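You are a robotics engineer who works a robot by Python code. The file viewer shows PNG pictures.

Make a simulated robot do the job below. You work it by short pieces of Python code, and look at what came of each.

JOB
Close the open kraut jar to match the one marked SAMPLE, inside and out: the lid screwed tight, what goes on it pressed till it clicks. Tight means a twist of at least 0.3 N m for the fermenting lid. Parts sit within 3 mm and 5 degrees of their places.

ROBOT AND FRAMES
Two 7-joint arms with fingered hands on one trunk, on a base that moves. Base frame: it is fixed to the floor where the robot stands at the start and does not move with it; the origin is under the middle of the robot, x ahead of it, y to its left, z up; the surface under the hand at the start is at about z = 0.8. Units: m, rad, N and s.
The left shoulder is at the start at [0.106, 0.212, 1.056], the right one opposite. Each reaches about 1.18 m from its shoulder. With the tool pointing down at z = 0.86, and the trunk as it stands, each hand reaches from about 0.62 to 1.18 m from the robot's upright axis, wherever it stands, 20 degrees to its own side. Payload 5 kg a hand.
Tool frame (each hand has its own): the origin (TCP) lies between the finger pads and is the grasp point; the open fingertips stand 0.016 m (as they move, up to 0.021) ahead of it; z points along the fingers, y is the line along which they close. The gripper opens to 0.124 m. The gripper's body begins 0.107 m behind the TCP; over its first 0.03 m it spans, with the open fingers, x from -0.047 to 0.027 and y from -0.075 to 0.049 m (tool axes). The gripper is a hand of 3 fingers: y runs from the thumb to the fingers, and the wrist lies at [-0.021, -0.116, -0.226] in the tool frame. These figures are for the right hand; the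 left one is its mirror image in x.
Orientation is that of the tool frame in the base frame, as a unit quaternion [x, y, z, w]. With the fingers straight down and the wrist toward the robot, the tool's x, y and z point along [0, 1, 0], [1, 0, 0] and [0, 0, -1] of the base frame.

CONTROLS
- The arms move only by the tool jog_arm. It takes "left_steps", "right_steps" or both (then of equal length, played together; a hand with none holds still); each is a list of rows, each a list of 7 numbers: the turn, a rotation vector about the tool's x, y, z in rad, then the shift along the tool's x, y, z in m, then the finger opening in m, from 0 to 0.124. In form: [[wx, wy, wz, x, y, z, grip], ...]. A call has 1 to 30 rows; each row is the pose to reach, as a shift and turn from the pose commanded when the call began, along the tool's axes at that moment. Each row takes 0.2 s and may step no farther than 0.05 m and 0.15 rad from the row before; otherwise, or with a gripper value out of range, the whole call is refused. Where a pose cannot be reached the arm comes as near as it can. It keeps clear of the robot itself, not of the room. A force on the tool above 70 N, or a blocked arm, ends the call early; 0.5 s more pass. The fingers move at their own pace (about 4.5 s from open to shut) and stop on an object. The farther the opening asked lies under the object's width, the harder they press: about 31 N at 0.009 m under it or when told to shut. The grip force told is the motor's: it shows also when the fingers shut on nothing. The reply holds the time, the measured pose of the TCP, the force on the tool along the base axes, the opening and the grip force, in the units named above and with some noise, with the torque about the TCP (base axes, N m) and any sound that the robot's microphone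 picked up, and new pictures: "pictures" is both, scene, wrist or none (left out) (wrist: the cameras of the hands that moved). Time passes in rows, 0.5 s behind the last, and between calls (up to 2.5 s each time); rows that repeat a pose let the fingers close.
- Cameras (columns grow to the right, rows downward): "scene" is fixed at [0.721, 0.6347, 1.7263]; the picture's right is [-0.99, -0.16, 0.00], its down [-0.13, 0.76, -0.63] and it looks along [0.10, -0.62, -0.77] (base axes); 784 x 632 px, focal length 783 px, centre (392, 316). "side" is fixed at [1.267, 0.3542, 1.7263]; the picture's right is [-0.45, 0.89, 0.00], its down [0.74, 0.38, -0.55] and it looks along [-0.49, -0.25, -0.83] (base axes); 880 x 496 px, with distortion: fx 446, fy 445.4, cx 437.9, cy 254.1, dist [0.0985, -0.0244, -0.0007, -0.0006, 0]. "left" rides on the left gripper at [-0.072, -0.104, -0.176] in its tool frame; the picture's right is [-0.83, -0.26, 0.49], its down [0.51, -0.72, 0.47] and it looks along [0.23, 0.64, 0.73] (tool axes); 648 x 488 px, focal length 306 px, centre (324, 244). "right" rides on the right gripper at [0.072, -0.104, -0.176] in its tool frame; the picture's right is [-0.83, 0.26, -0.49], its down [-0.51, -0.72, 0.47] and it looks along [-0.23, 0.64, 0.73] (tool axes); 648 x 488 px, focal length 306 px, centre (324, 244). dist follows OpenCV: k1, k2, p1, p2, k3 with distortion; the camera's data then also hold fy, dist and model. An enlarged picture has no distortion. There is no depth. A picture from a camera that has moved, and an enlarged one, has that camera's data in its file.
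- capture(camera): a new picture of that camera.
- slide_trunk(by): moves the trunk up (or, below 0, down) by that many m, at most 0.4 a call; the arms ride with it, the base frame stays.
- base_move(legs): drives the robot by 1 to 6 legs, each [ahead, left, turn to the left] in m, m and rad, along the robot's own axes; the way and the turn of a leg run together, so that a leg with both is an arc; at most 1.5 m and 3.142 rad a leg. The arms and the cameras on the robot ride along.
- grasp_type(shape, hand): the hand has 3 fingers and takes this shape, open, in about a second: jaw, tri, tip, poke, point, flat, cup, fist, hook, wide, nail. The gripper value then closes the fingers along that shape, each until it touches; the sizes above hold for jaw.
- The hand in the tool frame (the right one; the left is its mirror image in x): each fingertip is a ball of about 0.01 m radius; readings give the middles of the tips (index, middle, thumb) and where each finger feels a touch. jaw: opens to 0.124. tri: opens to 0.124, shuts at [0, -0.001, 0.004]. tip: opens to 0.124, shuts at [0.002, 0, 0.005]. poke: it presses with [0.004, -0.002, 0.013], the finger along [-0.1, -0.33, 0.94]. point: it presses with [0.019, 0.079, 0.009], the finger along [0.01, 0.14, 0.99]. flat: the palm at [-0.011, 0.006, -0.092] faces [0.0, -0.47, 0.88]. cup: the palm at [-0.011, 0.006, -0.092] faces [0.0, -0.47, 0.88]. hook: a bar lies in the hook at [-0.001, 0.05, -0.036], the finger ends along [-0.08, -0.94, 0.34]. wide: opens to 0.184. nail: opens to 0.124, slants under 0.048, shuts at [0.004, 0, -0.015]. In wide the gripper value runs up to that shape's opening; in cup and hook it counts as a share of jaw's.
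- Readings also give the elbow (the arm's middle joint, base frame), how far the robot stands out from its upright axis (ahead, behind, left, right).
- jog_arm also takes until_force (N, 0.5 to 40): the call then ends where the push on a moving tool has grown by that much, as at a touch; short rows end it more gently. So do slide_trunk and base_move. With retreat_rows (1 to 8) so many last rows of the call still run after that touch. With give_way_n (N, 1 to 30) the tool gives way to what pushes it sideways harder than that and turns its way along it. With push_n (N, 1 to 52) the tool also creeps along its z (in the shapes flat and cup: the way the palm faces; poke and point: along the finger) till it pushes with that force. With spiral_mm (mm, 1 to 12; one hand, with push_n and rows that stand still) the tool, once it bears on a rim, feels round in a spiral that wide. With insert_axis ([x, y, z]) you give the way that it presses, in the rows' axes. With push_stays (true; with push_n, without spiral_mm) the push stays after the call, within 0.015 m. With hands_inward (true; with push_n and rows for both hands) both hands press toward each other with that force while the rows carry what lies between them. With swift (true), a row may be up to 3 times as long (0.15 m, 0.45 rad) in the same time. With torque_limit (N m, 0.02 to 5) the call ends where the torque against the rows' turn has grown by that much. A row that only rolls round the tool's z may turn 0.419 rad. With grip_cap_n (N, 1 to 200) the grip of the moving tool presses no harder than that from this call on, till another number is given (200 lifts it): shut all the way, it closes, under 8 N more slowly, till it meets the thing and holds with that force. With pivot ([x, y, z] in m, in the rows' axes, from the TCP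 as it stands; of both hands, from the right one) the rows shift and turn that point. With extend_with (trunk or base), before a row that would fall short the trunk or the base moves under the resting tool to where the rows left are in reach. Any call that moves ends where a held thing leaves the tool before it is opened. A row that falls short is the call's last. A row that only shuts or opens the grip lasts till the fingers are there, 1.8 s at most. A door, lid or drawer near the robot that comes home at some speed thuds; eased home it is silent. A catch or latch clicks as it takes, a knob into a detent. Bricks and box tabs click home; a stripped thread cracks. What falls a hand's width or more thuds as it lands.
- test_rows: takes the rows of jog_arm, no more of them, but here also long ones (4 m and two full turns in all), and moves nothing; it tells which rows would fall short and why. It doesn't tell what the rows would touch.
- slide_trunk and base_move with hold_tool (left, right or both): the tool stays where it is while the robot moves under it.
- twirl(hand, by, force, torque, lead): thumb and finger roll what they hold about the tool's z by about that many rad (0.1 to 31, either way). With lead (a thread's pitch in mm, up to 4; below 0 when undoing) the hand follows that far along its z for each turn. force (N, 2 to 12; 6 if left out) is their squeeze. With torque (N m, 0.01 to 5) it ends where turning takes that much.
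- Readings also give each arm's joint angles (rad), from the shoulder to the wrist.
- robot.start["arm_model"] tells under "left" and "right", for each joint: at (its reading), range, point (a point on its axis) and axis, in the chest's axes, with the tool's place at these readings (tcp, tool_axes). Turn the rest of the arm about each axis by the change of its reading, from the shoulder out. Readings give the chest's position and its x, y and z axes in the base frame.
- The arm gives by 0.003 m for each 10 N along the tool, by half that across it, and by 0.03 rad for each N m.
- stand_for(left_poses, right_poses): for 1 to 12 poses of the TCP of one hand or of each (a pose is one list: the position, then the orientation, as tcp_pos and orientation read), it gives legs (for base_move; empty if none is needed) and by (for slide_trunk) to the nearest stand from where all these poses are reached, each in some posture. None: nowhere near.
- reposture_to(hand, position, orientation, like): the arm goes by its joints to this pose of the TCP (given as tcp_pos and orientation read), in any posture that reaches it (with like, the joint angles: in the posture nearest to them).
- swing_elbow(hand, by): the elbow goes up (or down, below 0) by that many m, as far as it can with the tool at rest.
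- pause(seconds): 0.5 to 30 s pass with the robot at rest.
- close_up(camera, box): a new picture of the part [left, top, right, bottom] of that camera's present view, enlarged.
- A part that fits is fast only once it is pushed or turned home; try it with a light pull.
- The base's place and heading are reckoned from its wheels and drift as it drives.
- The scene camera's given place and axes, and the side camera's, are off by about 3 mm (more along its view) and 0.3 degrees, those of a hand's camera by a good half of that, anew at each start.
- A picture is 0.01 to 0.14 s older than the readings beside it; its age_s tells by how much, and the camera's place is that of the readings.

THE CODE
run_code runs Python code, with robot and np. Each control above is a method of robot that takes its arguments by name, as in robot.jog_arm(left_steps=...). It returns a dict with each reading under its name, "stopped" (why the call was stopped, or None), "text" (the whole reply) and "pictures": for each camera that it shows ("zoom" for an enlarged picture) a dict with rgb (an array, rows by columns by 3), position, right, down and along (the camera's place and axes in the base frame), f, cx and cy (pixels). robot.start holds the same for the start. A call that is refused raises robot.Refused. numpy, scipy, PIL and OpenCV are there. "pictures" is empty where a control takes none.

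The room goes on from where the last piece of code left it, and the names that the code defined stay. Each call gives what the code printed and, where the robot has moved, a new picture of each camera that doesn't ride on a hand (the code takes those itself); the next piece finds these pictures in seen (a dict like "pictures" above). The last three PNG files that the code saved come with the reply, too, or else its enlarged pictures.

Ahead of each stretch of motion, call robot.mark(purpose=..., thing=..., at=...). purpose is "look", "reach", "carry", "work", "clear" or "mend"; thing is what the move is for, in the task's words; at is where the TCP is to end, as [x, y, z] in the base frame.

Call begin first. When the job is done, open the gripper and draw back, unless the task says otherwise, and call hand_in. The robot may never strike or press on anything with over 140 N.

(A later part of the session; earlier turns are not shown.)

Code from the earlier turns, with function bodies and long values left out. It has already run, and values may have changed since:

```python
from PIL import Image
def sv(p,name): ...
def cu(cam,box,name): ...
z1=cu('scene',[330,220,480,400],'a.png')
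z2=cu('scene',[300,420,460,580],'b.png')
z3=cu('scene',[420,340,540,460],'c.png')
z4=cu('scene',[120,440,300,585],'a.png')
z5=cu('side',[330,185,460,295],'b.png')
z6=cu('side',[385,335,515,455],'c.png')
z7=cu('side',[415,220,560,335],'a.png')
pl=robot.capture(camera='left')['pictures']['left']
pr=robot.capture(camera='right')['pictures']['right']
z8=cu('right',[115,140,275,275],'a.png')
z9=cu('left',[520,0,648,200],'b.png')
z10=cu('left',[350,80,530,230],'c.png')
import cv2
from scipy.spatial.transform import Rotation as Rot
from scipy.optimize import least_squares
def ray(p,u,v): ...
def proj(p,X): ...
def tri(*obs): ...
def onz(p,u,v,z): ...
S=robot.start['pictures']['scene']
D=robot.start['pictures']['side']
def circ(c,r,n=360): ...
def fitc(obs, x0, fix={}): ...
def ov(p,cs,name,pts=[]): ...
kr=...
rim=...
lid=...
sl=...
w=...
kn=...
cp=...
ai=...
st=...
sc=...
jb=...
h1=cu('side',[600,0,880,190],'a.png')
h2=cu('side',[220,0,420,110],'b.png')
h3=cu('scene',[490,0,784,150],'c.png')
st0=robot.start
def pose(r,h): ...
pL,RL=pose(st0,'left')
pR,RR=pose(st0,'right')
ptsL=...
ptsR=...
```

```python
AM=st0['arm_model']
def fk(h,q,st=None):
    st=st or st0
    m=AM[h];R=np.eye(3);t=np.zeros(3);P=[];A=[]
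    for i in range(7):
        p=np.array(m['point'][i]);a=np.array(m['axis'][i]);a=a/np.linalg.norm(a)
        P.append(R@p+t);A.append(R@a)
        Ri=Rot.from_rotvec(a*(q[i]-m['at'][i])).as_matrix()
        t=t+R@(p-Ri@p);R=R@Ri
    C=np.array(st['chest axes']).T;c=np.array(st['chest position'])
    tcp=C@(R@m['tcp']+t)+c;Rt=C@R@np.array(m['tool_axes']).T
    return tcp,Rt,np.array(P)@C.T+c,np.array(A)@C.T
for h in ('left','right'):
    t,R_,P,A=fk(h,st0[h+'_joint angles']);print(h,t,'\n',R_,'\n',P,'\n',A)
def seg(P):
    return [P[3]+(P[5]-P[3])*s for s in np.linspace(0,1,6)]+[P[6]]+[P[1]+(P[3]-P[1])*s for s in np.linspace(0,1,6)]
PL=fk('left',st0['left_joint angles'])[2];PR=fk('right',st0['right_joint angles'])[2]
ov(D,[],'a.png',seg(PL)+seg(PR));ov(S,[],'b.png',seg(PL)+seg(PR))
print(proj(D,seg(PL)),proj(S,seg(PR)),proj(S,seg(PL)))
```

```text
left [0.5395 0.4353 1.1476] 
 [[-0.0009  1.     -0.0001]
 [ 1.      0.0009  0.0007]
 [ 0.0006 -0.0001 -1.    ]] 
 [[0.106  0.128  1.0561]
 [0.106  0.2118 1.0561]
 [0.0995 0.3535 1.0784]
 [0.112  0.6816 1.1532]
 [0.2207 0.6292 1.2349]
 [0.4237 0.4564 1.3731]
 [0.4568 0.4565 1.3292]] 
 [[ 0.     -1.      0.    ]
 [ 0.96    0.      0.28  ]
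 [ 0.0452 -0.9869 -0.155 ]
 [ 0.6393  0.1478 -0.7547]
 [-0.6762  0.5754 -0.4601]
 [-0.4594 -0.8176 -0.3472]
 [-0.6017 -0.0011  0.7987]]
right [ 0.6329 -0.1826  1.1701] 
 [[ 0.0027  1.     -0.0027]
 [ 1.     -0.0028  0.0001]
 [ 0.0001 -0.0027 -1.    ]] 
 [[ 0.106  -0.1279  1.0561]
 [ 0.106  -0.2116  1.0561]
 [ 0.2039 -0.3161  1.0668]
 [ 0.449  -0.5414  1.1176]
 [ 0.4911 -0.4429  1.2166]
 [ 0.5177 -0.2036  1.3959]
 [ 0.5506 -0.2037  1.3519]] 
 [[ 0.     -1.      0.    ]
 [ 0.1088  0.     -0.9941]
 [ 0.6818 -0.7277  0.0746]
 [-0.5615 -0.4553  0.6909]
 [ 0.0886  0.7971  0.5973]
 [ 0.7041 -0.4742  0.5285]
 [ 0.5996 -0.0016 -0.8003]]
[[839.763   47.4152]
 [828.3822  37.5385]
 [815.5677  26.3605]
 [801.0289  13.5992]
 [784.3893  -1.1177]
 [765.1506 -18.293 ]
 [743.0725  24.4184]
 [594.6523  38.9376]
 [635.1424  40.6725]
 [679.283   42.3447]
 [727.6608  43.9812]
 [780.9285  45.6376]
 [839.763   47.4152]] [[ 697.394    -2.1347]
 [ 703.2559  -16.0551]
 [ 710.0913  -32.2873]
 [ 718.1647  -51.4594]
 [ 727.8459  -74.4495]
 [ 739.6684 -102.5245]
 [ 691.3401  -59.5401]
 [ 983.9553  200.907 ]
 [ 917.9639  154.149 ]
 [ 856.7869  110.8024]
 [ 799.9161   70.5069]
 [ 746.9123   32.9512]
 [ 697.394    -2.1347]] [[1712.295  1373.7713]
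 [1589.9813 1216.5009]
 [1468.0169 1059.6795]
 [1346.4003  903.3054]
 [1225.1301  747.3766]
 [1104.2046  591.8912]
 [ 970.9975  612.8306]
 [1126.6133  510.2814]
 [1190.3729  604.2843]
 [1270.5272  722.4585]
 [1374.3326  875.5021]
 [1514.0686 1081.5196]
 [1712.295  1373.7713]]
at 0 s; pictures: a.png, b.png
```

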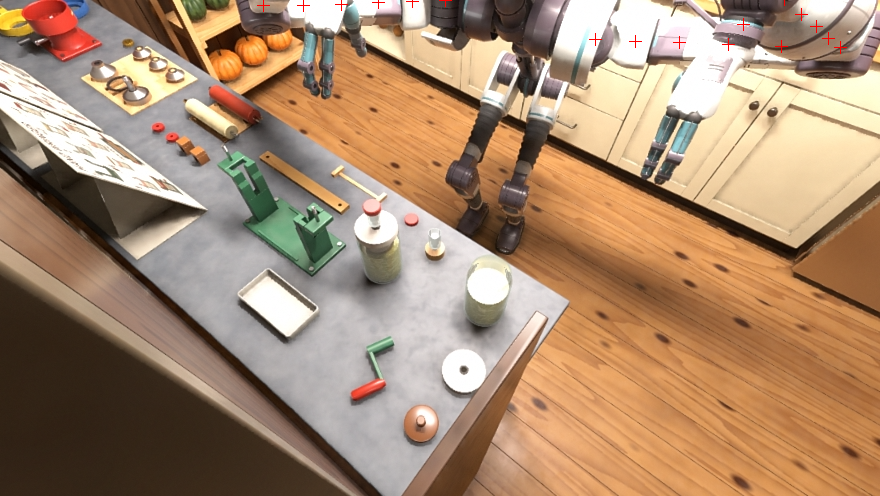

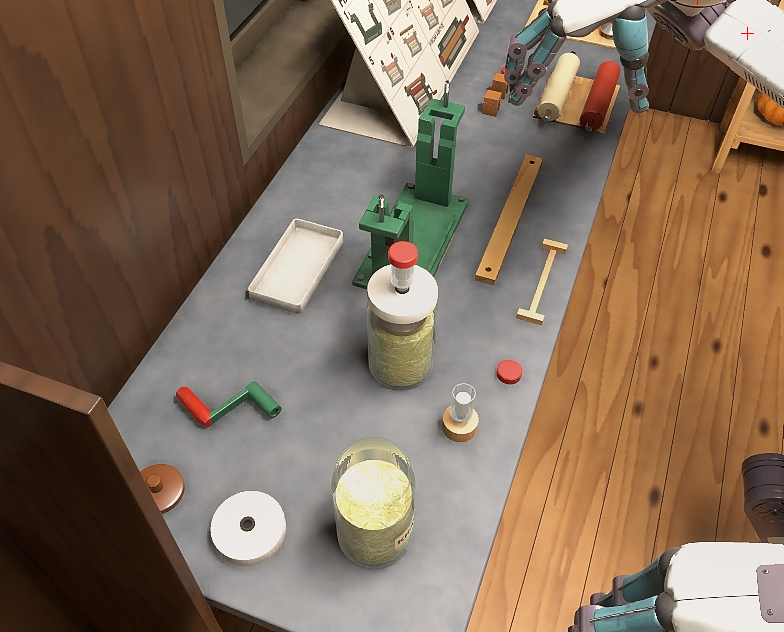

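```python
for n,a,b in [('iPIP',(124,190),(484,300)),('iDIP',(91,243),(478,375)),('iMCP',(183,68),(472,152)),('mPIP',(73,137),(398,299)),('mDIP',(59,207),(412,377)),('tIP',(396,247),(629,193)),('tMCP',(385,160),(585,130)),('tCMC',(378,40),(560,15))]:
    X,e=tri((h3,*a),(h2,*b));print(n,RR.T@(X-pR),e)
def Rdown(psi_deg):
    a=np.radians(psi_deg);y=np.array([np.cos(a),np.sin(a),0]);z=np.array([0,0,-1.]);return np.stack([np.cross(y,z),y,z],1)
cmd={'left':[pL.copy(),Rdown(0),0.124],'right':[pR.copy(),Rdown(0),0.124]}
last=st0
from scipy.interpolate import PchipInterpolator
from scipy.spatial.transform import Slerp
def path(h,wps,v=0.035,w=0.11,n=None,ease=True):
    # wps: list of (pos,R,grip) ; smooth path from commanded pose
    P=[cmd[h][0]]+[np.array(x[0],float) for x in wps];Rs=[cmd[h][1]]+[x[1] for x in wps];G=[cmd[h][2]]+[x[2] for x in wps]
    d=[0]+[max(np.linalg.norm(P[i+1]-P[i])/v,Rot.from_matrix(Rs[i].T@Rs[i+1]).magnitude()/w,1e-3) for i in range(len(wps))]
    s=np.cumsum(d)
    if n is None: n=max(1,int(np.ceil(s[-1]*(1.2 if ease else 1))))
    u=np.arange(1,n+1)/n
    if ease and n>3:
        a=0.17;vm=1/(1-a)
        u=np.where(u<a,vm*u*u/(2*a),np.where(u>1-a,1-vm*(1-u)**2/(2*a),vm*(u-a/2)))
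    ss=np.clip(u*s[-1],0,s[-1])
    f=PchipInterpolator(s,np.array(P));sl=Slerp(s,Rot.from_matrix(np.array(Rs)))
    return [(f(x),sl(x).as_matrix(),G[min(len(G)-1,max(1,np.searchsorted(s,x-1e-9)))]) for x in ss]
def rows(h,ps):
    p0,R0,_=cmd[h]
    return [[float(x) for x in list(Rot.from_matrix(R0.T@R).as_rotvec())+list(R0.T@(p-p0))+[g]] for p,R,g in ps]
def yaw(R): return np.degrees(np.arctan2(R[1,1],R[0,1]))
def rep(r,hs):
    print('t',r['time_s'],'stopped:',r['stopped'])
    for h in hs:
        p,R=pose(r,h)
        print(h,'p',p,'cmd',cmd[h][0],'yaw %.1f'%yaw(R),'z',R[:,2],'F',r[h+'_wrist_force'],'T',r[h+'_torque'],'w',r[h+'_gripper_width'],'gf',r[h+'_grasp_force'],'\n  tips',r[h+'_fingertips'],'q',r[h+'_joint angles'],'elb',r[h+'_elbow'])
    for k in r:
        if k not in st0: print('  ',k,':',r[k])
def go(left=None,right=None,**kw):
    global last
    a={};hs=[]
    if left: a['left_steps']=rows('left',left);hs.append('left')
    if right: a['right_steps']=rows('right',right);hs.append('right')
    r=robot.jog_arm(**a,**kw);last=r
    for h,ps in (('left',left),('right',right)):
        if ps:
            if r['stopped'] or 'push_n' in kw or 'give_way_n' in kw:
                p,R=pose(r,h);cmd[h]=[p,R,ps[-1][2]]
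            else: cmd[h]=[np.array(ps[-1][0]),ps[-1][1],ps[-1][2]]
    rep(r,hs);return r
def ikpath(h,ps,q=None,st=None):
    q=np.array(q if q is not None else last[h+'_joint angles'],float);out=[]
    lo,hi=np.array(AM[h]['range']).T
    for p,R,g in ps:
        for it in range(30):
            t,Rt,P,A=fk(h,q,st or last)
            e=np.r_[p-t,0.3*Rot.from_matrix(R@Rt.T).as_rotvec()]
            if np.linalg.norm(e)<1e-4: break
            J=np.vstack([np.cross(A,t-P).T,0.3*A.T])
            dq=J.T@np.linalg.solve(J@J.T+1e-4*np.eye(6),e)
            m=((q<=lo)&(dq<0))|((q>=hi)&(dq>0))
            if m.any():
                J[:,m]=0;dq=J.T@np.linalg.solve(J@J.T+1e-4*np.eye(6),e)
            q=np.clip(q+dq,lo,hi)
        out.append((q.copy(),P,np.linalg.norm(e)))
    return out
JAR=np.array([0.8072,0.2382]);WGT=np.array([1.0926,0.2282]);LID=np.array([0.9631,0.2591]);AIR=np.array([0.7205,0.0688]);CAP=np.array([0.6608,-0.0294])
ps=path('left',[([0.95,0.235,1.04],Rdown(0),0.04),([*WGT,0.90],Rdown(0),0.04),([*WGT,0.83],Rdown(0),0.04)])
print(len(ps));r=robot.test_rows(left_steps=rows('left',ps));print(r['text'])
for (q,P,e),p in zip(ikpath('left',ps),ps): print(p[0],q,P[3],P[5],round(e,4))
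```

```text
iPIP [ 0.02    0.0531 -0.0426] [np.float64(0.8), np.float64(0.8)]
iDIP [ 0.0168  0.0635 -0.0124] [np.float64(0.5), np.float64(0.5)]
iMCP [ 0.0165  0.0375 -0.0984] [np.float64(0.5), np.float64(0.5)]
mPIP [-0.004   0.0774 -0.0505] [np.float64(0.7), np.float64(0.7)]
mDIP [-0.0057  0.0793 -0.0142] [np.float64(0.5), np.float64(0.5)]
tIP [ 0.0131 -0.0658 -0.023 ] [np.float64(0.7), np.float64(0.7)]
tMCP [ 0.0037 -0.0531 -0.0574] [np.float64(0.2), np.float64(0.2)]
tCMC [ 0.0134 -0.0365 -0.1165] [np.float64(1.0), np.float64(1.0)]
26
left hand would fall short: row 19, 20, 21, 22, 23, 24, 25, 26 (row 19: joint 2 at its end (1 is at the shoulder); short by 0.028 m and 0.0 rad; another posture of the arm reaches the last pose; with extend_with the robot looks for a place from which the rows are in reach)
left fingertips at the last pose, as now bent (base frame): [[1.163, 0.219, 0.826], [1.163, 0.244, 0.825], [1.02, 0.228, 0.828]]
[0.5436 0.4326 1.1474] [ 0.9254  1.7498  0.4145  2.1228  1.729  -1.5104  0.6164] [0.1114 0.68   1.1607] [0.4278 0.4539 1.3728] 0.0001
[0.555  0.4245 1.1472] [ 0.8813  1.7987  0.4183  2.1137  1.7427 -1.453   0.626 ] [0.1109 0.6746 1.1826] [0.4392 0.4459 1.3727] 0.0
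[0.5739 0.4113 1.1466] [ 0.8094  1.8713  0.4308  2.0972  1.7614 -1.3701  0.642 ] [0.1147 0.6644 1.2152] [0.4581 0.4327 1.3721] 0.0
[0.6    0.3933 1.1449] [ 0.715   1.9579  0.4552  2.0712  1.7806 -1.276   0.6643] [0.127  0.6489 1.2529] [0.4842 0.4147 1.3704] 0.0
[0.6318 0.3721 1.1416] [ 0.6099  2.0486  0.4878  2.0345  1.7965 -1.1848  0.6904] [0.1488 0.6289 1.2893] [0.5159 0.3935 1.367 ] 0.0
[0.6636 0.3515 1.1369] [ 0.5143  2.1288  0.5197  1.9924  1.8075 -1.1112  0.7142] [0.1751 0.6082 1.3174] [0.5478 0.3729 1.3624] 0.0
[0.6948 0.3323 1.131 ] [ 0.4283  2.2001  0.5483  1.9459  1.8155 -1.0517  0.7341] [0.2032 0.5876 1.3381] [0.579  0.3537 1.3564] 0.0
[0.7255 0.3145 1.124 ] [ 0.3498  2.2645  0.5736  1.8955  1.8222 -1.0027  0.7493] [0.2319 0.5672 1.3528] [0.6097 0.3359 1.3494] 0.0
[0.7556 0.2982 1.1159] [ 0.277   2.3232  0.5959  1.8412  1.8285 -0.9619  0.7593] [0.2604 0.5473 1.3624] [0.6398 0.3196 1.3414] 0.0
[0.7852 0.2835 1.1069] [ 0.2086  2.3768  0.6157  1.7834  1.8353 -0.9278  0.7637] [0.2884 0.5281 1.3674] [0.6694 0.3049 1.3324] 0.0
[0.8143 0.2705 1.0971] [ 0.1435  2.4258  0.6336  1.7222  1.8429 -0.8994  0.7622] [0.3155 0.5097 1.3685] [0.6985 0.2919 1.3226] 0.0
[0.8429 0.2593 1.0865] [ 0.0808  2.4707  0.6501  1.6574  1.8518 -0.8758  0.7546] [0.3416 0.4922 1.366 ] [0.7271 0.2807 1.312 ] 0.0
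[0.871  0.25   1.0753] [ 0.0196  2.5116  0.6658  1.5891  1.8624 -0.8566  0.7406] [0.3667 0.4757 1.3604] [0.7552 0.2714 1.3008] 0.0
[0.8986 0.2428 1.0636] [-0.0406  2.5491  0.6812  1.517   1.8748 -0.8413  0.7201] [0.3905 0.4602 1.352 ] [0.7828 0.2642 1.289 ] 0.0
[0.9258 0.2377 1.0514] [-0.1187  2.5656  0.7353  1.4406  1.8557 -0.8538  0.7027] [0.4153 0.4522 1.3332] [0.81   0.2591 1.2768] 0.0
[0.9525 0.2348 1.0388] [-0.2168  2.5656  0.8336  1.3594  1.802  -0.8928  0.6853] [0.4404 0.4501 1.3044] [0.8367 0.2563 1.2642] 0.0
[0.9823 0.233  1.0228] [-0.3425  2.5656  0.9767  1.262   1.7195 -0.9486  0.6574] [0.4681 0.4474 1.2649] [0.8665 0.2544 1.2482] 0.0
[1.0147 0.2313 1.002 ] [-0.5325  2.5656  1.2443  1.1464  1.5514 -1.0524  0.6129] [0.5    0.4439 1.2015] [0.8988 0.2528 1.2274] 0.0001
[1.0458 0.23   0.9774] [-0.6963  2.5656  1.4846  1.037   1.3844 -1.1259  0.575 ] [0.5255 0.4437 1.0785] [0.9187 0.2819 1.2028] 0.0377
[1.0717 0.229  0.9503] [-0.684   2.5656  1.4363  0.9879  1.3863 -1.0498  0.5946] [0.4874 0.45   1.2235] [0.924  0.3852 1.1859] 0.1749
[1.0884 0.2283 0.9217] [-0.6915  2.5656  1.4255  0.9041  1.3654 -1.0079  0.5822] [0.5167 0.4461 0.9745] [0.9074 0.2654 1.0791] 0.1101
[1.0926 0.2282 0.893 ] [-1.1519  2.5656  1.9965  1.1515  1.0693 -1.2914  0.5517] [0.5134 0.456  0.9881] [0.9155 0.4681 1.1738] 0.2909
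[1.0926 0.2282 0.8669] [-1.1519  2.5656  1.9866  1.1446  1.0139 -1.2142  0.547 ] [0.5148 0.4526 0.9847] [0.9288 0.4311 1.141 ] 0.25
[1.0926 0.2282 0.8466] [-0.7084  2.5656  1.102   0.9036  1.5694 -0.8568  0.6501] [0.5235 0.4448 1.0148] [0.9497 0.3509 1.0906] 0.1344
[1.0926 0.2282 0.8342] [-0.8721  2.5656  1.5785  0.9504  1.1982 -0.9823  0.6197] [0.5113 0.4491 1.1544] [0.9434 0.4027 1.0685] 0.2059
[1.0926 0.2282 0.83  ] [-1.1519  2.5656  1.9216  1.0555  1.0673 -1.2273  0.5563] [0.5134 0.456  0.9881] [0.9117 0.459  1.182 ] 0.3237
at 0 s; pictures: scene, side
```

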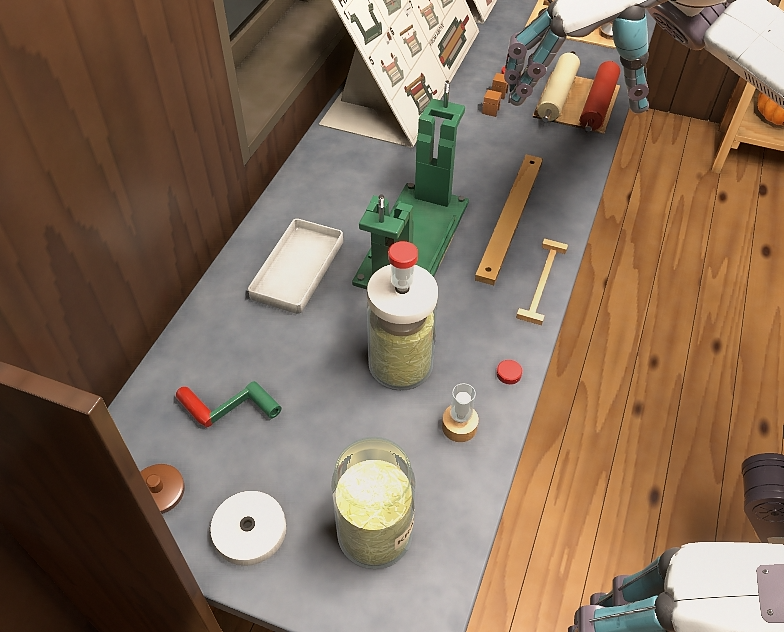

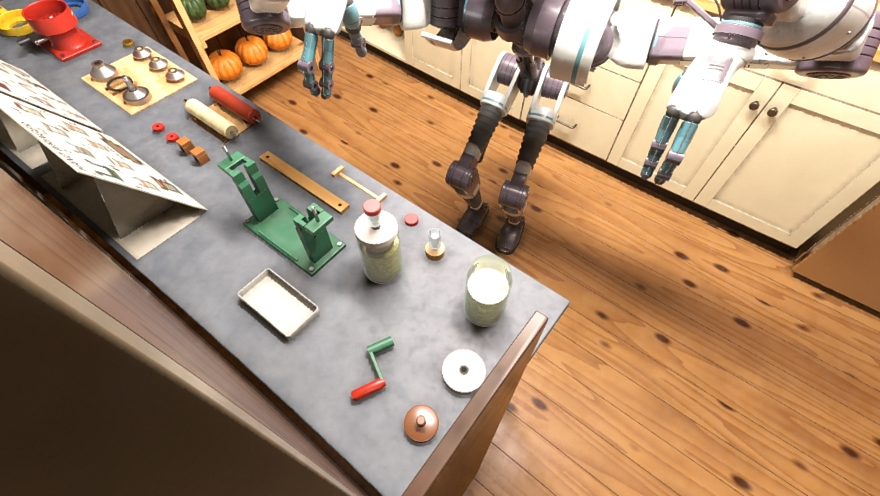

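```python
def iksol(h,p,R,q0,ez=None,st=None):
    lo,hi=np.array(AM[h]['range']).T
    def res(q):
        t,Rt,P,A=fk(h,q,st or last)
        e=np.r_[p-t,0.3*Rot.from_matrix(R@Rt.T).as_rotvec()]
        return np.r_[e,0.02*(P[3,2]-ez) if ez else 0,1e-4*(q-q0)]
    s=least_squares(res,np.clip(q0,lo+0.03,hi-0.03),bounds=(lo+0.02,hi-0.02),max_nfev=60)
    return s.x,fk(h,s.x,st or last)[2],np.linalg.norm(s.fun[:6])
qL=np.array([2.3,0.6,-1.2,1.2,1.6,-1.0,0.6])
for name,p,psi in [('wgt',[*WGT,0.83],0),('wgt',[*WGT,0.83],10),('jar',[*JAR,0.945],0),('jar hi',[*JAR,1.08],0),('lid',[*LID,0.815],0),('lid',[*LID,0.815],30),('lid',[*LID,0.815],60),('lid',[*LID,0.815],90)]:
    for ez in (1.05,1.15,1.25):
        for q0 in (qL,np.array([2.3,0.6,1.2,1.2,-1.6,1.0,-2.5])):
            q,P,e=iksol('left',np.array(p),Rdown(psi),q0,ez);print(name,psi,q,P[3],P[5],round(e,4))
```

```text
wgt 0 [ 2.211   0.4392 -1.5288  0.8261  1.2621 -0.9941  0.4661] [0.5543 0.3827 1.05  ] [0.9768 0.2496 1.0555] 0.0
wgt 0 [ 2.2097  0.4388 -1.5252  0.8253 -1.8819  0.9954 -2.6764] [0.5544 0.3826 1.0496] [0.9769 0.2496 1.0555] 0.0
wgt 0 [ 2.4608  0.3677 -2.2133  0.8262  1.8349 -0.7344  0.4739] [0.5555 0.357  1.1405] [0.9768 0.2496 1.0555] 0.0
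wgt 0 [ 2.4832  0.3504 -2.2863  0.8254 -1.2322  0.7066 -2.6816] [0.5558 0.3506 1.1491] [0.9769 0.2496 1.0555] 0.0
wgt 0 [ 2.5286  0.3074 -2.4464  0.8266  2.0854 -0.6463  0.418 ] [0.5564 0.3346 1.1668] [0.9767 0.2496 1.0555] 0.0002
wgt 0 [ 2.52    0.3167 -2.4142  0.826  -1.0933  0.6583 -2.7135] [0.5563 0.3381 1.1634] [0.9768 0.2496 1.0556] 0.0002
wgt 10 [ 2.2112  0.4239 -1.5302  0.843   1.1417 -1.0623  0.6943] [0.5569 0.3759 1.05  ] [0.9748 0.2292 1.0555] 0.0
wgt 10 [ 2.21    0.4236 -1.5268  0.8423 -2.0021  1.0634 -2.4483] [0.5569 0.3757 1.0496] [0.9749 0.2292 1.0555] 0.0
wgt 10 [ 2.4726  0.3452 -2.2364  0.8431  1.7105 -0.79    0.7439] [0.5575 0.3471 1.1459] [0.9748 0.2292 1.0555] 0.0
wgt 10 [ 2.4811  0.3384 -2.2637  0.8423 -1.4049  0.779  -2.4007] [0.5576 0.3446 1.1492] [0.9749 0.2292 1.0555] 0.0
wgt 10 [ 2.549   0.2707 -2.5037  0.8435  1.9845 -0.6816  0.6986] [0.5581 0.3191 1.176 ] [0.9748 0.2292 1.0555] 0.0001
wgt 10 [ 2.5588  0.2567 -2.5456  0.8426 -1.108   0.6655 -2.4561] [0.5582 0.3138 1.1799] [0.9749 0.2292 1.0555] 0.0
jar 0 [ 2.171   0.951  -1.2492  1.8885  1.1145 -1.4428  0.9014] [0.4118 0.5815 1.05  ] [0.6914 0.2596 1.1705] 0.0
jar 0 [ 2.1699  0.9506 -1.2475  1.8881 -2.0275  1.4436 -2.2407] [0.412  0.5813 1.0497] [0.6915 0.2596 1.1705] 0.0
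jar 0 [ 2.5673  0.9666 -1.7583  1.8885  1.2516 -1.2165  0.9963] [0.392  0.5855 1.1499] [0.6914 0.2596 1.1705] 0.0
jar 0 [ 2.5659  0.9665 -1.7564  1.8881 -1.8904  1.2173 -2.1457] [0.3921 0.5854 1.1496] [0.6915 0.2596 1.1705] 0.0
jar 0 [ 2.9192  0.8694 -2.228   1.8885  1.3834 -0.9731  1.0671] [0.3746 0.559  1.2499] [0.6914 0.2596 1.1705] 0.0
jar 0 [ 2.9181  0.8698 -2.2264  1.8881 -1.7585  0.974  -2.0748] [0.3747 0.559  1.2495] [0.6915 0.2596 1.1705] 0.0
jar hi 0 [ 2.1477  0.8045 -0.9006  1.7723  1.1149 -1.7518  0.7586] [0.4588 0.537  1.0501] [0.6914 0.2596 1.3055] 0.0
jar hi 0 [ 2.1468  0.8037 -0.8991  1.7718 -2.0275  1.7527 -2.3836] [0.459  0.5367 1.0498] [0.6915 0.2596 1.3055] 0.0
jar hi 0 [ 2.5055  0.91   -1.403   1.7723  1.3264 -1.4931  0.8529] [0.4137 0.5678 1.15  ] [0.6914 0.2596 1.3055] 0.0
jar hi 0 [ 2.5041  0.9096 -1.4011  1.7718 -1.8158  1.4941 -2.2891] [0.4139 0.5677 1.1497] [0.6915 0.2596 1.3055] 0.0
jar hi 0 [ 2.8966  0.8863 -1.9299  1.7723  1.515  -1.2336  0.893 ] [0.3717 0.5612 1.2499] [0.6914 0.2596 1.3055] 0.0
jar hi 0 [ 2.8953  0.8864 -1.9281  1.7718 -1.6272  1.2346 -2.2488] [0.3719 0.5612 1.2496] [0.6915 0.2596 1.3055] 0.0
lid 0 [ 2.2122  0.7706 -1.5793  1.421   1.1297 -1.0524  0.7713] [0.4743 0.5193 1.05  ] [0.8473 0.2805 1.0405] 0.0
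lid 0 [ 2.2112  0.7704 -1.5775  1.4206 -2.0125  1.0532 -2.3709] [0.4743 0.5192 1.0497] [0.8474 0.2805 1.0405] 0.0
lid 0 [ 2.5207  0.7095 -2.0828  1.421   1.3467 -0.8123  0.8743] [0.4782 0.4997 1.1499] [0.8473 0.2805 1.0405] 0.0
lid 0 [ 2.5198  0.7097 -2.0811  1.4206 -1.7954  0.8132 -2.2678] [0.4782 0.4998 1.1496] [0.8474 0.2805 1.0405] 0.0
lid 0 [ 2.7343  0.5585 -2.4958  1.4211  1.5857 -0.5672  0.9149] [0.4848 0.447  1.2333] [0.8473 0.2806 1.0405] 0.0001
lid 0 [ 2.6991  0.5946 -2.4187  1.4207 -1.6095  0.6177 -2.2281] [0.4833 0.4601 1.218 ] [0.8474 0.2806 1.0406] 0.0002
lid 30 [ 2.2134  0.686  -1.581   1.4148  0.9392 -1.3644  1.326 ] [0.499  0.4871 1.05  ] [0.8521 0.2198 1.0405] 0.0
lid 30 [ 2.2125  0.6858 -1.5794  1.4143 -2.2031  1.365  -1.8163] [0.499  0.487  1.0497] [0.8522 0.2197 1.0405] 0.0
lid 30 [ 2.5022  0.6279 -2.0547  1.4148  1.1791 -1.1426  1.4567] [0.5013 0.4671 1.1499] [0.8521 0.2198 1.0405] 0.0
lid 30 [ 2.5013  0.6281 -2.0533  1.4144 -1.9631  1.1434 -1.6855] [0.5013 0.4672 1.1496] [0.8522 0.2197 1.0405] 0.0
lid 30 [ 2.7476  0.4393 -2.5378  1.4149  1.4687 -0.8468  1.5453] [0.5041 0.3968 1.2498] [0.8521 0.2198 1.0405] 0.0
lid 30 [ 2.5919  0.5814 -2.2146  1.4144 -1.8757  1.0545 -1.649 ] [0.5021 0.4505 1.1839] [0.8522 0.2199 1.0406] 0.0003
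lid 60 [ 2.2146  0.5562 -1.5825  1.2767  0.9305 -1.6719  1.7415] [0.5313 0.4339 1.05  ] [0.8866 0.1695 1.0405] 0.0
lid 60 [ 1.6781 -0.3814  0.4921  1.276   2.0332  1.5551 -2.5599] [0.5066 0.0495 0.8477] [0.8869 0.1696 1.0406] 0.0001
lid 60 [ 2.4838  0.4957 -2.0652  1.2768  1.2619 -1.4411  1.8598] [0.5321 0.4115 1.1499] [0.8866 0.1696 1.0405] 0.0
lid 60 [ 1.6783 -0.3814  0.4923  1.2757  2.0331  1.5551 -2.5599] [0.5066 0.0495 0.8478] [0.8869 0.1696 1.0406] 0.0002
lid 60 [ 2.6946  0.3243 -2.523   1.2768  1.6099 -1.1651  1.8987] [0.5302 0.3445 1.237 ] [0.8866 0.1696 1.0405] 0.0001
lid 60 [ 1.6785 -0.3814  0.4925  1.2755  2.033   1.5551 -2.5599] [0.5067 0.0495 0.8479] [0.887  0.1696 1.0407] 0.0002
lid 90 [ 2.2157  0.4058 -1.5844  1.0179  1.0224 -1.9056  2.0939] [0.5598 0.3677 1.05  ] [0.9417 0.1433 1.0405] 0.0
lid 90 [ 1.8132 -0.3814  0.606   1.0168  1.7498  1.7145 -2.0151] [0.5313 0.0527 0.9011] [0.9419 0.1434 1.0406] 0.0001
lid 90 [ 2.4755  0.3294 -2.1648  1.0179  1.5149 -1.6435  2.1771] [0.5592 0.3384 1.1499] [0.9417 0.1433 1.0405] 0.0
lid 90 [ 1.8135 -0.3814  0.6065  1.0164  1.7495  1.7144 -2.015 ] [0.5314 0.0527 0.9012] [0.942  0.1434 1.0406] 0.0002
lid 90 [ 2.6089  0.2007 -2.5456  1.0181  1.8532 -1.4482  2.155 ] [0.5561 0.2874 1.2043] [0.9416 0.1433 1.0405] 0.0
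lid 90 [ 1.8139 -0.3814  0.607   1.0159  1.7492  1.7143 -2.0149] [0.5314 0.0527 0.9013] [0.9421 0.1434 1.0406] 0.0003
at 0 s; pictures: none, as the robot has not moved
```

```python
j1=cu('scene',[320,430,430,518],'a.png')
j2=cu('side',[440,250,540,306],'b.png')
j3=cu('left',[405,112,495,180],'c.png')
```

```text
at 0 s; pictures: a.png, b.png, c.png
```

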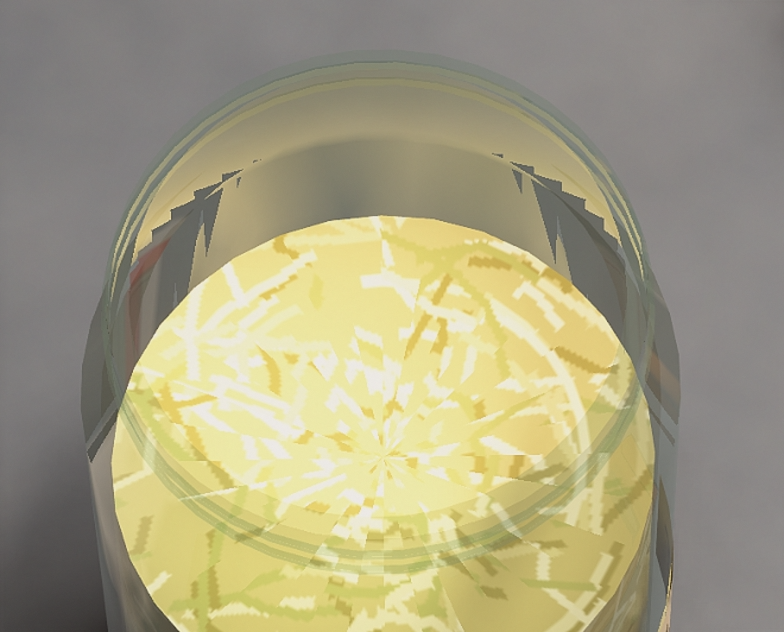

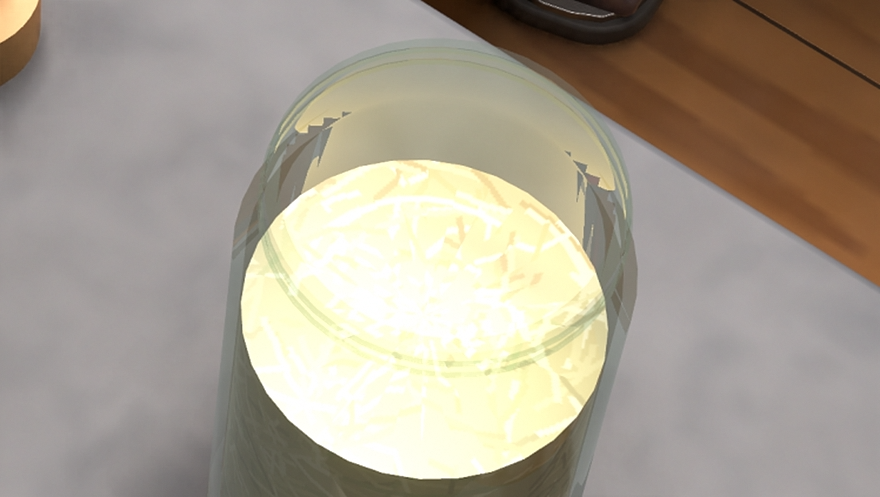

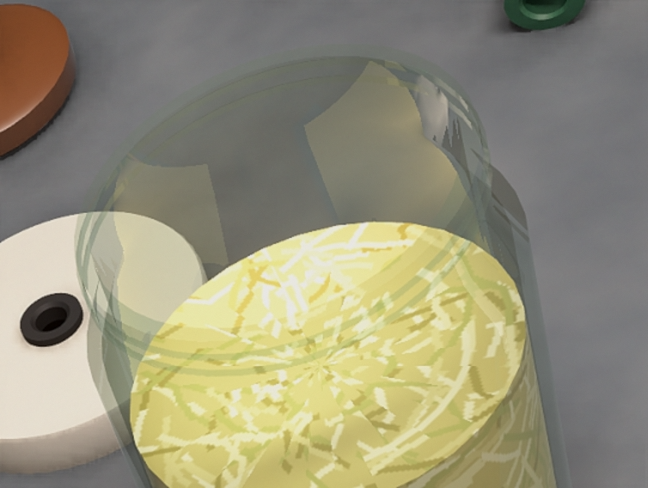

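```python
k1=fitc([(j1,[(112,465),(380,215),(654,462),(190,285),(575,290),(165,615),(600,610)])],[0.807,0.238,0.911,0.043],fix={2:0.911});print(k1)
k2=fitc([(j2,[(241,300),(412,159),(608,330),(435,479),(300,193),(540,205),(300,430),(560,435)])],[0.807,0.238,0.911,0.043],fix={2:0.911});print(k2)
k3=fitc([(j3,[(131,400),(385,222),(526,320),(200,285),(480,248),(470,435)])],[0.807,0.238,0.911,0.043],fix={2:0.911});print(k3)
print(tri((j1,384,458),(j3,322,370)))
def enh(p):
    q=dict(p);g=np.asarray(p['rgb']).astype(float);b=cv2.GaussianBlur(g,(0,0),12);q['rgb']=np.clip(128+(cv2.GaussianBlur(g,(0,0),0.8)-b)*6,0,255);return q
for p,k,n in ((j1,k1,'a.png'),(j2,k2,'b.png'),(j3,k3,'c.png')):
    c=k[0][:2];ov(enh(p),[[*c,0.968,0.041],[*c,0.968,0.038]],n)
```

```text
(array([0.8077, 0.2372, 0.911 , 0.0432]), 0.33)
(array([0.8082, 0.239 , 0.911 , 0.0434]), 0.29)
(array([0.8069, 0.2385, 0.911 , 0.0431]), 0.28)
(array([0.8073, 0.2373, 0.9088]), [np.float64(0.8), np.float64(0.8)])
at 0 s; pictures: a.png, b.png, c.png
```

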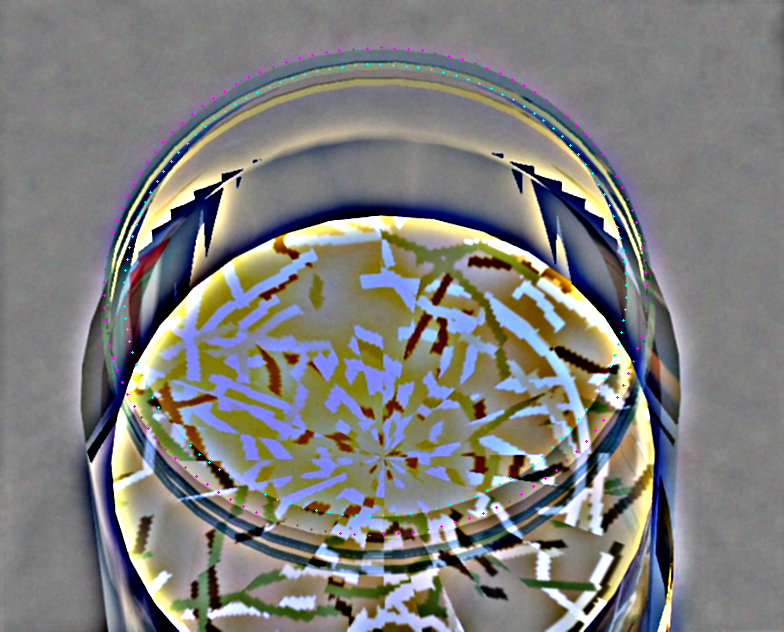

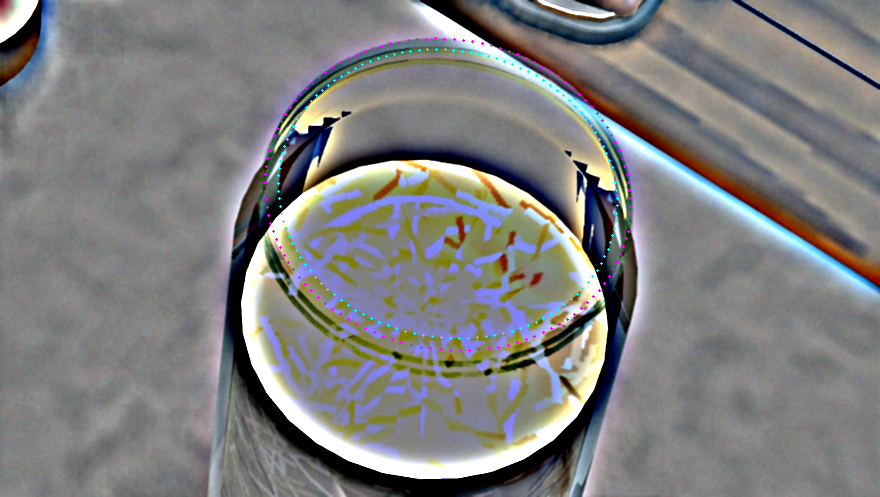

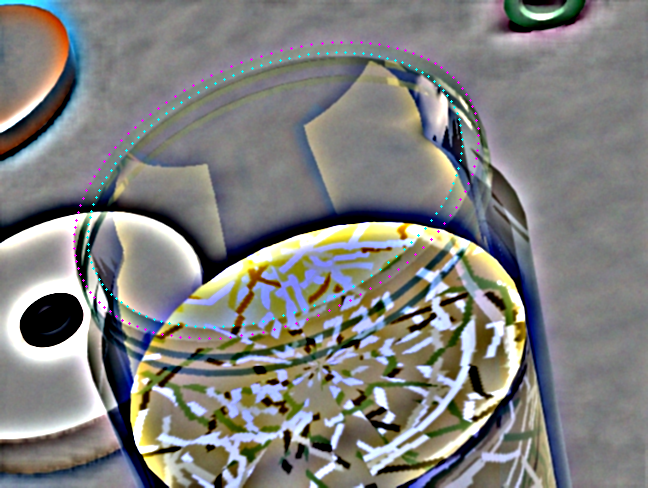

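```python
JAR=np.array([0.8075,0.2381])
q0=np.array(st0['left_joint angles'])
for tgt,ez in (([0.78,0.28,1.10],1.16),([0.85,0.25,1.08],1.17),([0.72,0.32,1.12],1.16)):
    q1,P,e=iksol('left',np.array(tgt),Rdown(5),qL,ez);print(q1,P[3],e)
    for s in np.linspace(0,1,7):
        t,Rt,P,A=fk('left',q0+(q1-q0)*s);print('   ',t,Rt[:,2],P[3])
    sv_=cmd['left'];cmd['left']=[np.array(tgt),Rdown(5),0.124]
    ps=path('left',[([0.98,0.232,1.01],Rdown(5),0.04),([*WGT,0.90],Rdown(5),0.04),([*WGT,0.83],Rdown(5),0.04)])
    cmd['left']=sv_
    o=ikpath('left',ps,q1);print(' end',o[-1][0],o[-1][1][3],o[-1][2])
print(fitc([(z1,[(380,433),(290,400),(470,400),(494,340),(270,350)]),(z8,[(300,355),(210,310),(192,260),(380,335)])],[0.816,-0.021,0.911,0.043],fix={0:0.8165,1:-0.021,3:0.0432}))
```

```text
[ 2.5717  0.9847 -1.4308  1.8154  1.3483 -1.5416  0.8969] [0.3814 0.5907 1.16  ] 4.417271026508899e-08
    [0.5395 0.4353 1.1476] [-0.0001  0.0007 -1.    ] [0.112  0.6816 1.1532]
    [0.5659 0.464  1.1152] [ 0.0066 -0.1407 -0.9901] [0.1249 0.6898 1.0934]
    [0.607  0.4584 1.0837] [-0.0015 -0.2436 -0.9699] [0.1658 0.6878 1.049 ]
    [0.6566 0.4233 1.0641] [-0.0234 -0.2875 -0.9575] [0.2252 0.6759 1.0306]
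    [0.7055 0.3706 1.0609] [-0.0435 -0.2608 -0.9644] [0.29   0.6548 1.0439]
    [0.7471 0.3169 1.073 ] [-0.0403 -0.162  -0.986 ] [0.3463 0.6258 1.089 ]
    [0.78 0.28 1.1 ] [-0.  0. -1.] [0.3814 0.5907 1.16  ]
 end [ 2.2146  0.4334 -1.5386  0.838   1.2048 -1.0226  0.5859] [0.5553 0.3801 1.0512] 2.963679964500746e-05
[ 2.5635  0.8592 -1.51    1.6538  1.3183 -1.4537  0.8802] [0.426  0.5507 1.17  ] 4.089717813399598e-08
    [0.5395 0.4353 1.1476] [-0.0001  0.0007 -1.    ] [0.112  0.6816 1.1532]
    [0.5775 0.4693 1.1097] [ 0.0094 -0.1754 -0.9845] [0.1305 0.6901 1.0845]
    [0.6324 0.4621 1.0705] [-0.0025 -0.3003 -0.9539] [0.1809 0.6852 1.0345]
    [0.6962 0.4181 1.0444] [-0.0341 -0.3512 -0.9357] [0.2515 0.6672 1.0157]
    [0.7573 0.3529 1.0372] [-0.0628 -0.3163 -0.9466] [0.3264 0.6374 1.0339]
    [0.8084 0.2892 1.0485] [-0.0578 -0.1954 -0.9791] [0.3893 0.5978 1.088 ]
    [0.85 0.25 1.08] [-0.  0. -1.] [0.426  0.5507 1.17  ]
 end [ 2.2315  0.4336 -1.5819  0.8381  1.2369 -1.007   0.5927] [0.5553 0.3802 1.0573] 4.7179127911955594e-05
[ 2.6467  1.1102 -1.4356  1.9202  1.4182 -1.5798  0.875 ] [0.3275 0.6246 1.1599] 4.8170790189768594e-08
    [0.5395 0.4353 1.1476] [-0.0001  0.0007 -1.    ] [0.112  0.6816 1.1532]
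    [0.5565 0.4601 1.1209] [ 0.0051 -0.1157 -0.9933] [0.1191 0.6892 1.102 ]
    [0.5864 0.4565 1.0962] [ 0.     -0.2022 -0.9794] [0.151  0.6894 1.0635]
    [0.6243 0.4291 1.082 ] [-0.0151 -0.24   -0.9707] [0.1995 0.6823 1.0473]
    [0.6624 0.388  1.0818] [-0.0293 -0.2183 -0.9755] [0.2532 0.6685 1.0587]
    [0.6951 0.3469 1.0949] [-0.0273 -0.1356 -0.9904] [0.2997 0.6488 1.0978]
    [0.72 0.32 1.12] [-0.  0. -1.] [0.3275 0.6246 1.1599]
 end [ 2.2272  0.4336 -1.5708  0.838   1.2287 -1.011   0.591 ] [0.5553 0.3802 1.0558] 2.4913436331935684e-05
(array([ 0.8165, -0.021 ,  0.9124,  0.0432]), 0.68)
at 0 s; pictures: none, as the robot has not moved
```

```python
tgt=np.array([0.78,0.28,1.10])
q1,P,e=iksol('left',tgt,Rdown(5),qL,1.20);print(q1,P[3])
robot.mark(purpose='reach',thing='weight for the kraut jar',at=[float(WGT[0]),float(WGT[1]),0.833])
r=robot.grasp_type(shape='tip',hand='left');last=r;rep(r,['left'])
r=robot.reposture_to(hand='left',position=tgt.tolist(),orientation=Rot.from_matrix(Rdown(5)).as_quat().tolist(),like=q1.tolist());last=r
cmd['left']=[tgt,Rdown(5),0.124];rep(r,['left']);print(r['text'])
ps=path('left',[([0.98,0.232,1.01],Rdown(5),0.036),([WGT[0]-0.002,WGT[1],0.885],Rdown(5),0.036)])
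print(len(ps),robot.test_rows(left_steps=rows('left',ps))['text'])
```

```text
[ 2.7516  0.987  -1.6662  1.8154  1.4225 -1.4367  0.9167] [0.362  0.5913 1.1999]
t 0.9 stopped: None
left p [0.5397 0.4353 1.1475] cmd [0.5398 0.4353 1.1474] yaw -0.0 z [ 0.0014  0.0014 -1.    ] F [-0.2, -0.8, 0.2] T [0.02, -0.01, 0.02] w 0.1188 gf 0.1 
  tips [[-0.0005, 0.0663, 0.0039], [0.0134, -0.0041, -0.0513], [-0.0001, -0.0725, 0.0026]] q [0.942, 1.733, 0.414, 2.126, 1.724, -1.532, 0.614] elb [0.112, 0.6841, 1.1527]
t 7.3 stopped: None
left p [0.7804 0.2814 1.1006] cmd [0.78 0.28 1.1 ] yaw 4.8 z [ 0.0031 -0.0055 -1.    ] F [-0.7, 0.2, 0.8] T [-0.01, 0.0, -0.01] w 0.1188 gf 0.1 
  tips [[-0.0005, 0.0663, 0.0039], [0.0125, -0.0042, -0.0569], [-0.0001, -0.0725, 0.0026]] q [2.684, 0.99, -1.578, 1.813, 1.396, -1.471, 0.908] elb [0.3675, 0.5906, 1.1853]
time_s: 7.3
left_tcp_pos: [0.7804, 0.2814, 1.1006]
left_orientation: [0.677, 0.736, -0.001, 0.003]
left_wrist_force: [-0.7, 0.2, 0.8]
left_torque: [-0.01, 0.0, -0.01]
left_gripper_width: 0.1188
left_grasp_force: 0.1
left_shape: tip
left_fingertips: [[-0.0005, 0.0663, 0.0039], [0.0125, -0.0042, -0.0569], [-0.0001, -0.0725, 0.0026]]
left_joint angles: [2.684, 0.99, -1.578, 1.813, 1.396, -1.471, 0.908]
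left_elbow: [0.3675, 0.5906, 1.1853]
right_tcp_pos: [0.6323, -0.1817, 1.1707]
right_orientation: [0.708, 0.706, 0.0, 0.0]
right_wrist_force: [-0.5, 0.4, -0.6]
right_torque: [0.02, -0.01, 0.02]
right_gripper_width: 0.124
right_grasp_force: 0.0
right_shape: jaw
right_fingertips: [[0.0094, 0.0702, 0.0038], [-0.0163, 0.072, 0.0051], [0.0, -0.0717, 0.0024]]
right_joint angles: [2.337, 0.813, -0.841, 2.066, 1.382, -2.012, 1.079]
right_elbow: [0.4499, -0.5399, 1.1162]
trunk travel left (down, up): [-0.245, 0.319]
robot x, y, heading: [-0.005, -0.0032, -0.0]
stands out: [0.861, 0.301, 0.673, 0.634]
chest position: [0.0904, 0.0002, 1.0681]
chest axes: [[0.7915, -0.0001, -0.6112], [0.0, 1.0, -0.0001], [0.6112, 0.0001, 0.7915]]
14 every row is in reach
left fingertips at the last pose, as now bent (base frame): [[1.157, 0.233, 0.881], [1.085, 0.241, 0.942], [1.019, 0.222, 0.883]]
at 7 s; pictures: scene, side
```

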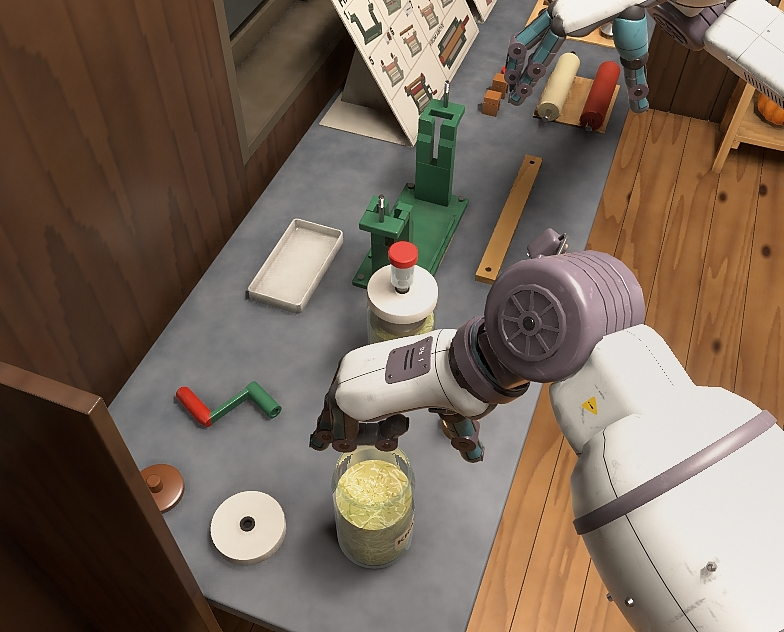

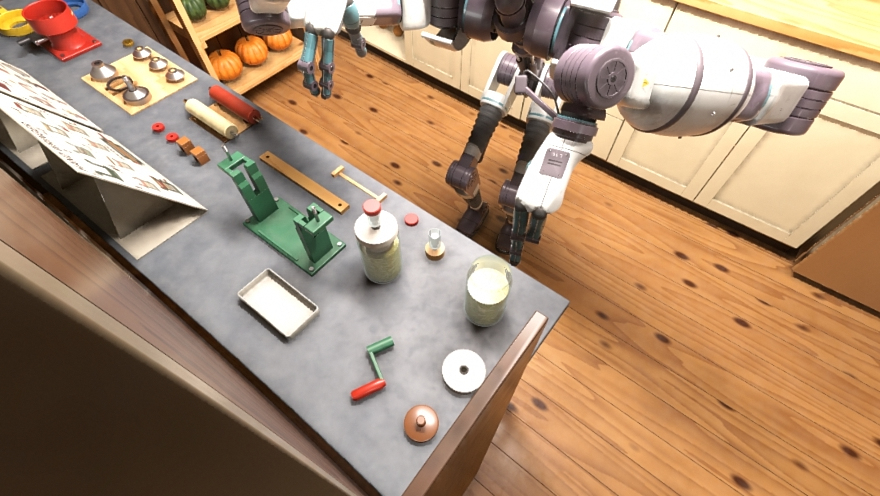

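```python
t,Rt,P,A=fk('left',last['left_joint angles'],last)
X,e=tri((seen['scene'],531,323),(seen['side'],613,73));print(X,e,P[5],(X-P[5])@A[5],np.linalg.norm(X-P[5]))
def ring(c,a,r,n=24):
    u=np.cross(a,[0.1,0.2,1]);u/=np.linalg.norm(u);v=np.cross(a,u);t=np.linspace(0,2*np.pi,n,endpoint=False)
    return c+r*(np.outer(np.cos(t),u)+np.outer(np.sin(t),v))
def armpts(h,q,st=None):
    t,Rt,P,A=fk(h,q,st or last);o=[]
    d=(P[4]-P[5]);d/=np.linalg.norm(d)
    for s,r_ in ((0.05,0.045),(0.08,0.05),(0.11,0.068),(0.14,0.076),(0.17,0.078),(0.2,0.078),(0.23,0.076),(0.26,0.072),(0.3,0.06),(0.35,0.05)): o.append(ring(P[5]+d*s,d,r_))
    for s in (-0.05,0,0.05): o.append(ring(P[5]+A[5]*s,A[5],0.042))
    for s in (-0.06,0,0.06): o.append(ring(P[3]+A[3]*s,A[3],0.06))
    d=P[6]-P[5];d/=np.linalg.norm(d)
    for s in (0.0,0.02): o.append(ring(P[6]+d*s,d,0.036))
    c=t+Rt@[-0.072 if h=='left' else 0.072,-0.104,-0.176]
    for a in np.eye(3): o.append(ring(c,a,0.015,8))
    return np.vstack(o)
def dots(p,X,name):
    im=np.ascontiguousarray(np.asarray(p['rgb']).astype(np.uint8)).copy()
    for a in proj(p,X): cv2.circle(im,(int(round(a[0])),int(round(a[1]))),1,(0,255,0),-1)
    Image.fromarray(im).save(name)
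AP=armpts('left',last['left_joint angles']);dots(seen['scene'],AP,'a.png');dots(seen['side'],AP,'b.png')
def dcyl(X,c,r,top):
    a=np.maximum(np.linalg.norm(X[:,:2]-c,axis=1)-r,0);b=np.maximum(X[:,2]-top,0);return np.hypot(a,b).min()
ex=np.array([0.98,-0.2,0]);ey=np.array([0.2,0.98,0])
def dbox(X,o,lo,hi):
    L=np.stack([(X-o)@ex,(X-o)@ey,X[:,2]],1);return np.linalg.norm(np.maximum(np.maximum(lo-L,L-hi),0),axis=1).min()
jar_top=0.968
def clear(h,q):
    X=armpts(h,q)
    return dict(jar=round(dcyl(X,JAR,0.045,jar_top),3),sample=round(min(dcyl(X,[0.8165,-0.021],0.02,1.04),dcyl(X,[0.8165,-0.021],0.047,0.972)),3),panel=round(dbox(X,np.array([0.99,0.346,0]),np.array([0,0,0]),np.array([0.4,0.02,1.23])),3),table=round(dbox(X,np.array([0.697,0.407,0]),np.array([0,-2,0.76]),np.array([0.6,0,0.802])),3))
for psi in (-5,0,5,10):
    ps=path('left',[([0.98,0.232,1.01],Rdown(psi),0.04),([*WGT,0.90],Rdown(psi),0.04),([*WGT,0.832],Rdown(psi),0.04)])
    o=ikpath('left',ps);print(psi,o[-1][1][3],{k:float(min(clear('left',x[0])[k] for x in o)) for k in ('jar','panel')})
pl=robot.capture(camera='left')['pictures']['left']; sv(pl,'c.png')
```

```text
[0.6847 0.3207 1.3511] [np.float64(2.4), np.float64(2.4)] [0.6637 0.2928 1.3253] -0.042860957707048904 0.04337623605888661
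-5 [0.554  0.3842 1.0632] {'jar': 0.023, 'panel': 0.028}
0 [0.5544 0.3829 1.0665] {'jar': 0.023, 'panel': 0.036}
5 [0.5554 0.38   1.0696] {'jar': 0.021, 'panel': 0.045}
10 [0.557  0.3756 1.0723] {'jar': 0.02, 'panel': 0.054}
at 7 s; pictures: a.png, b.png, c.png
```

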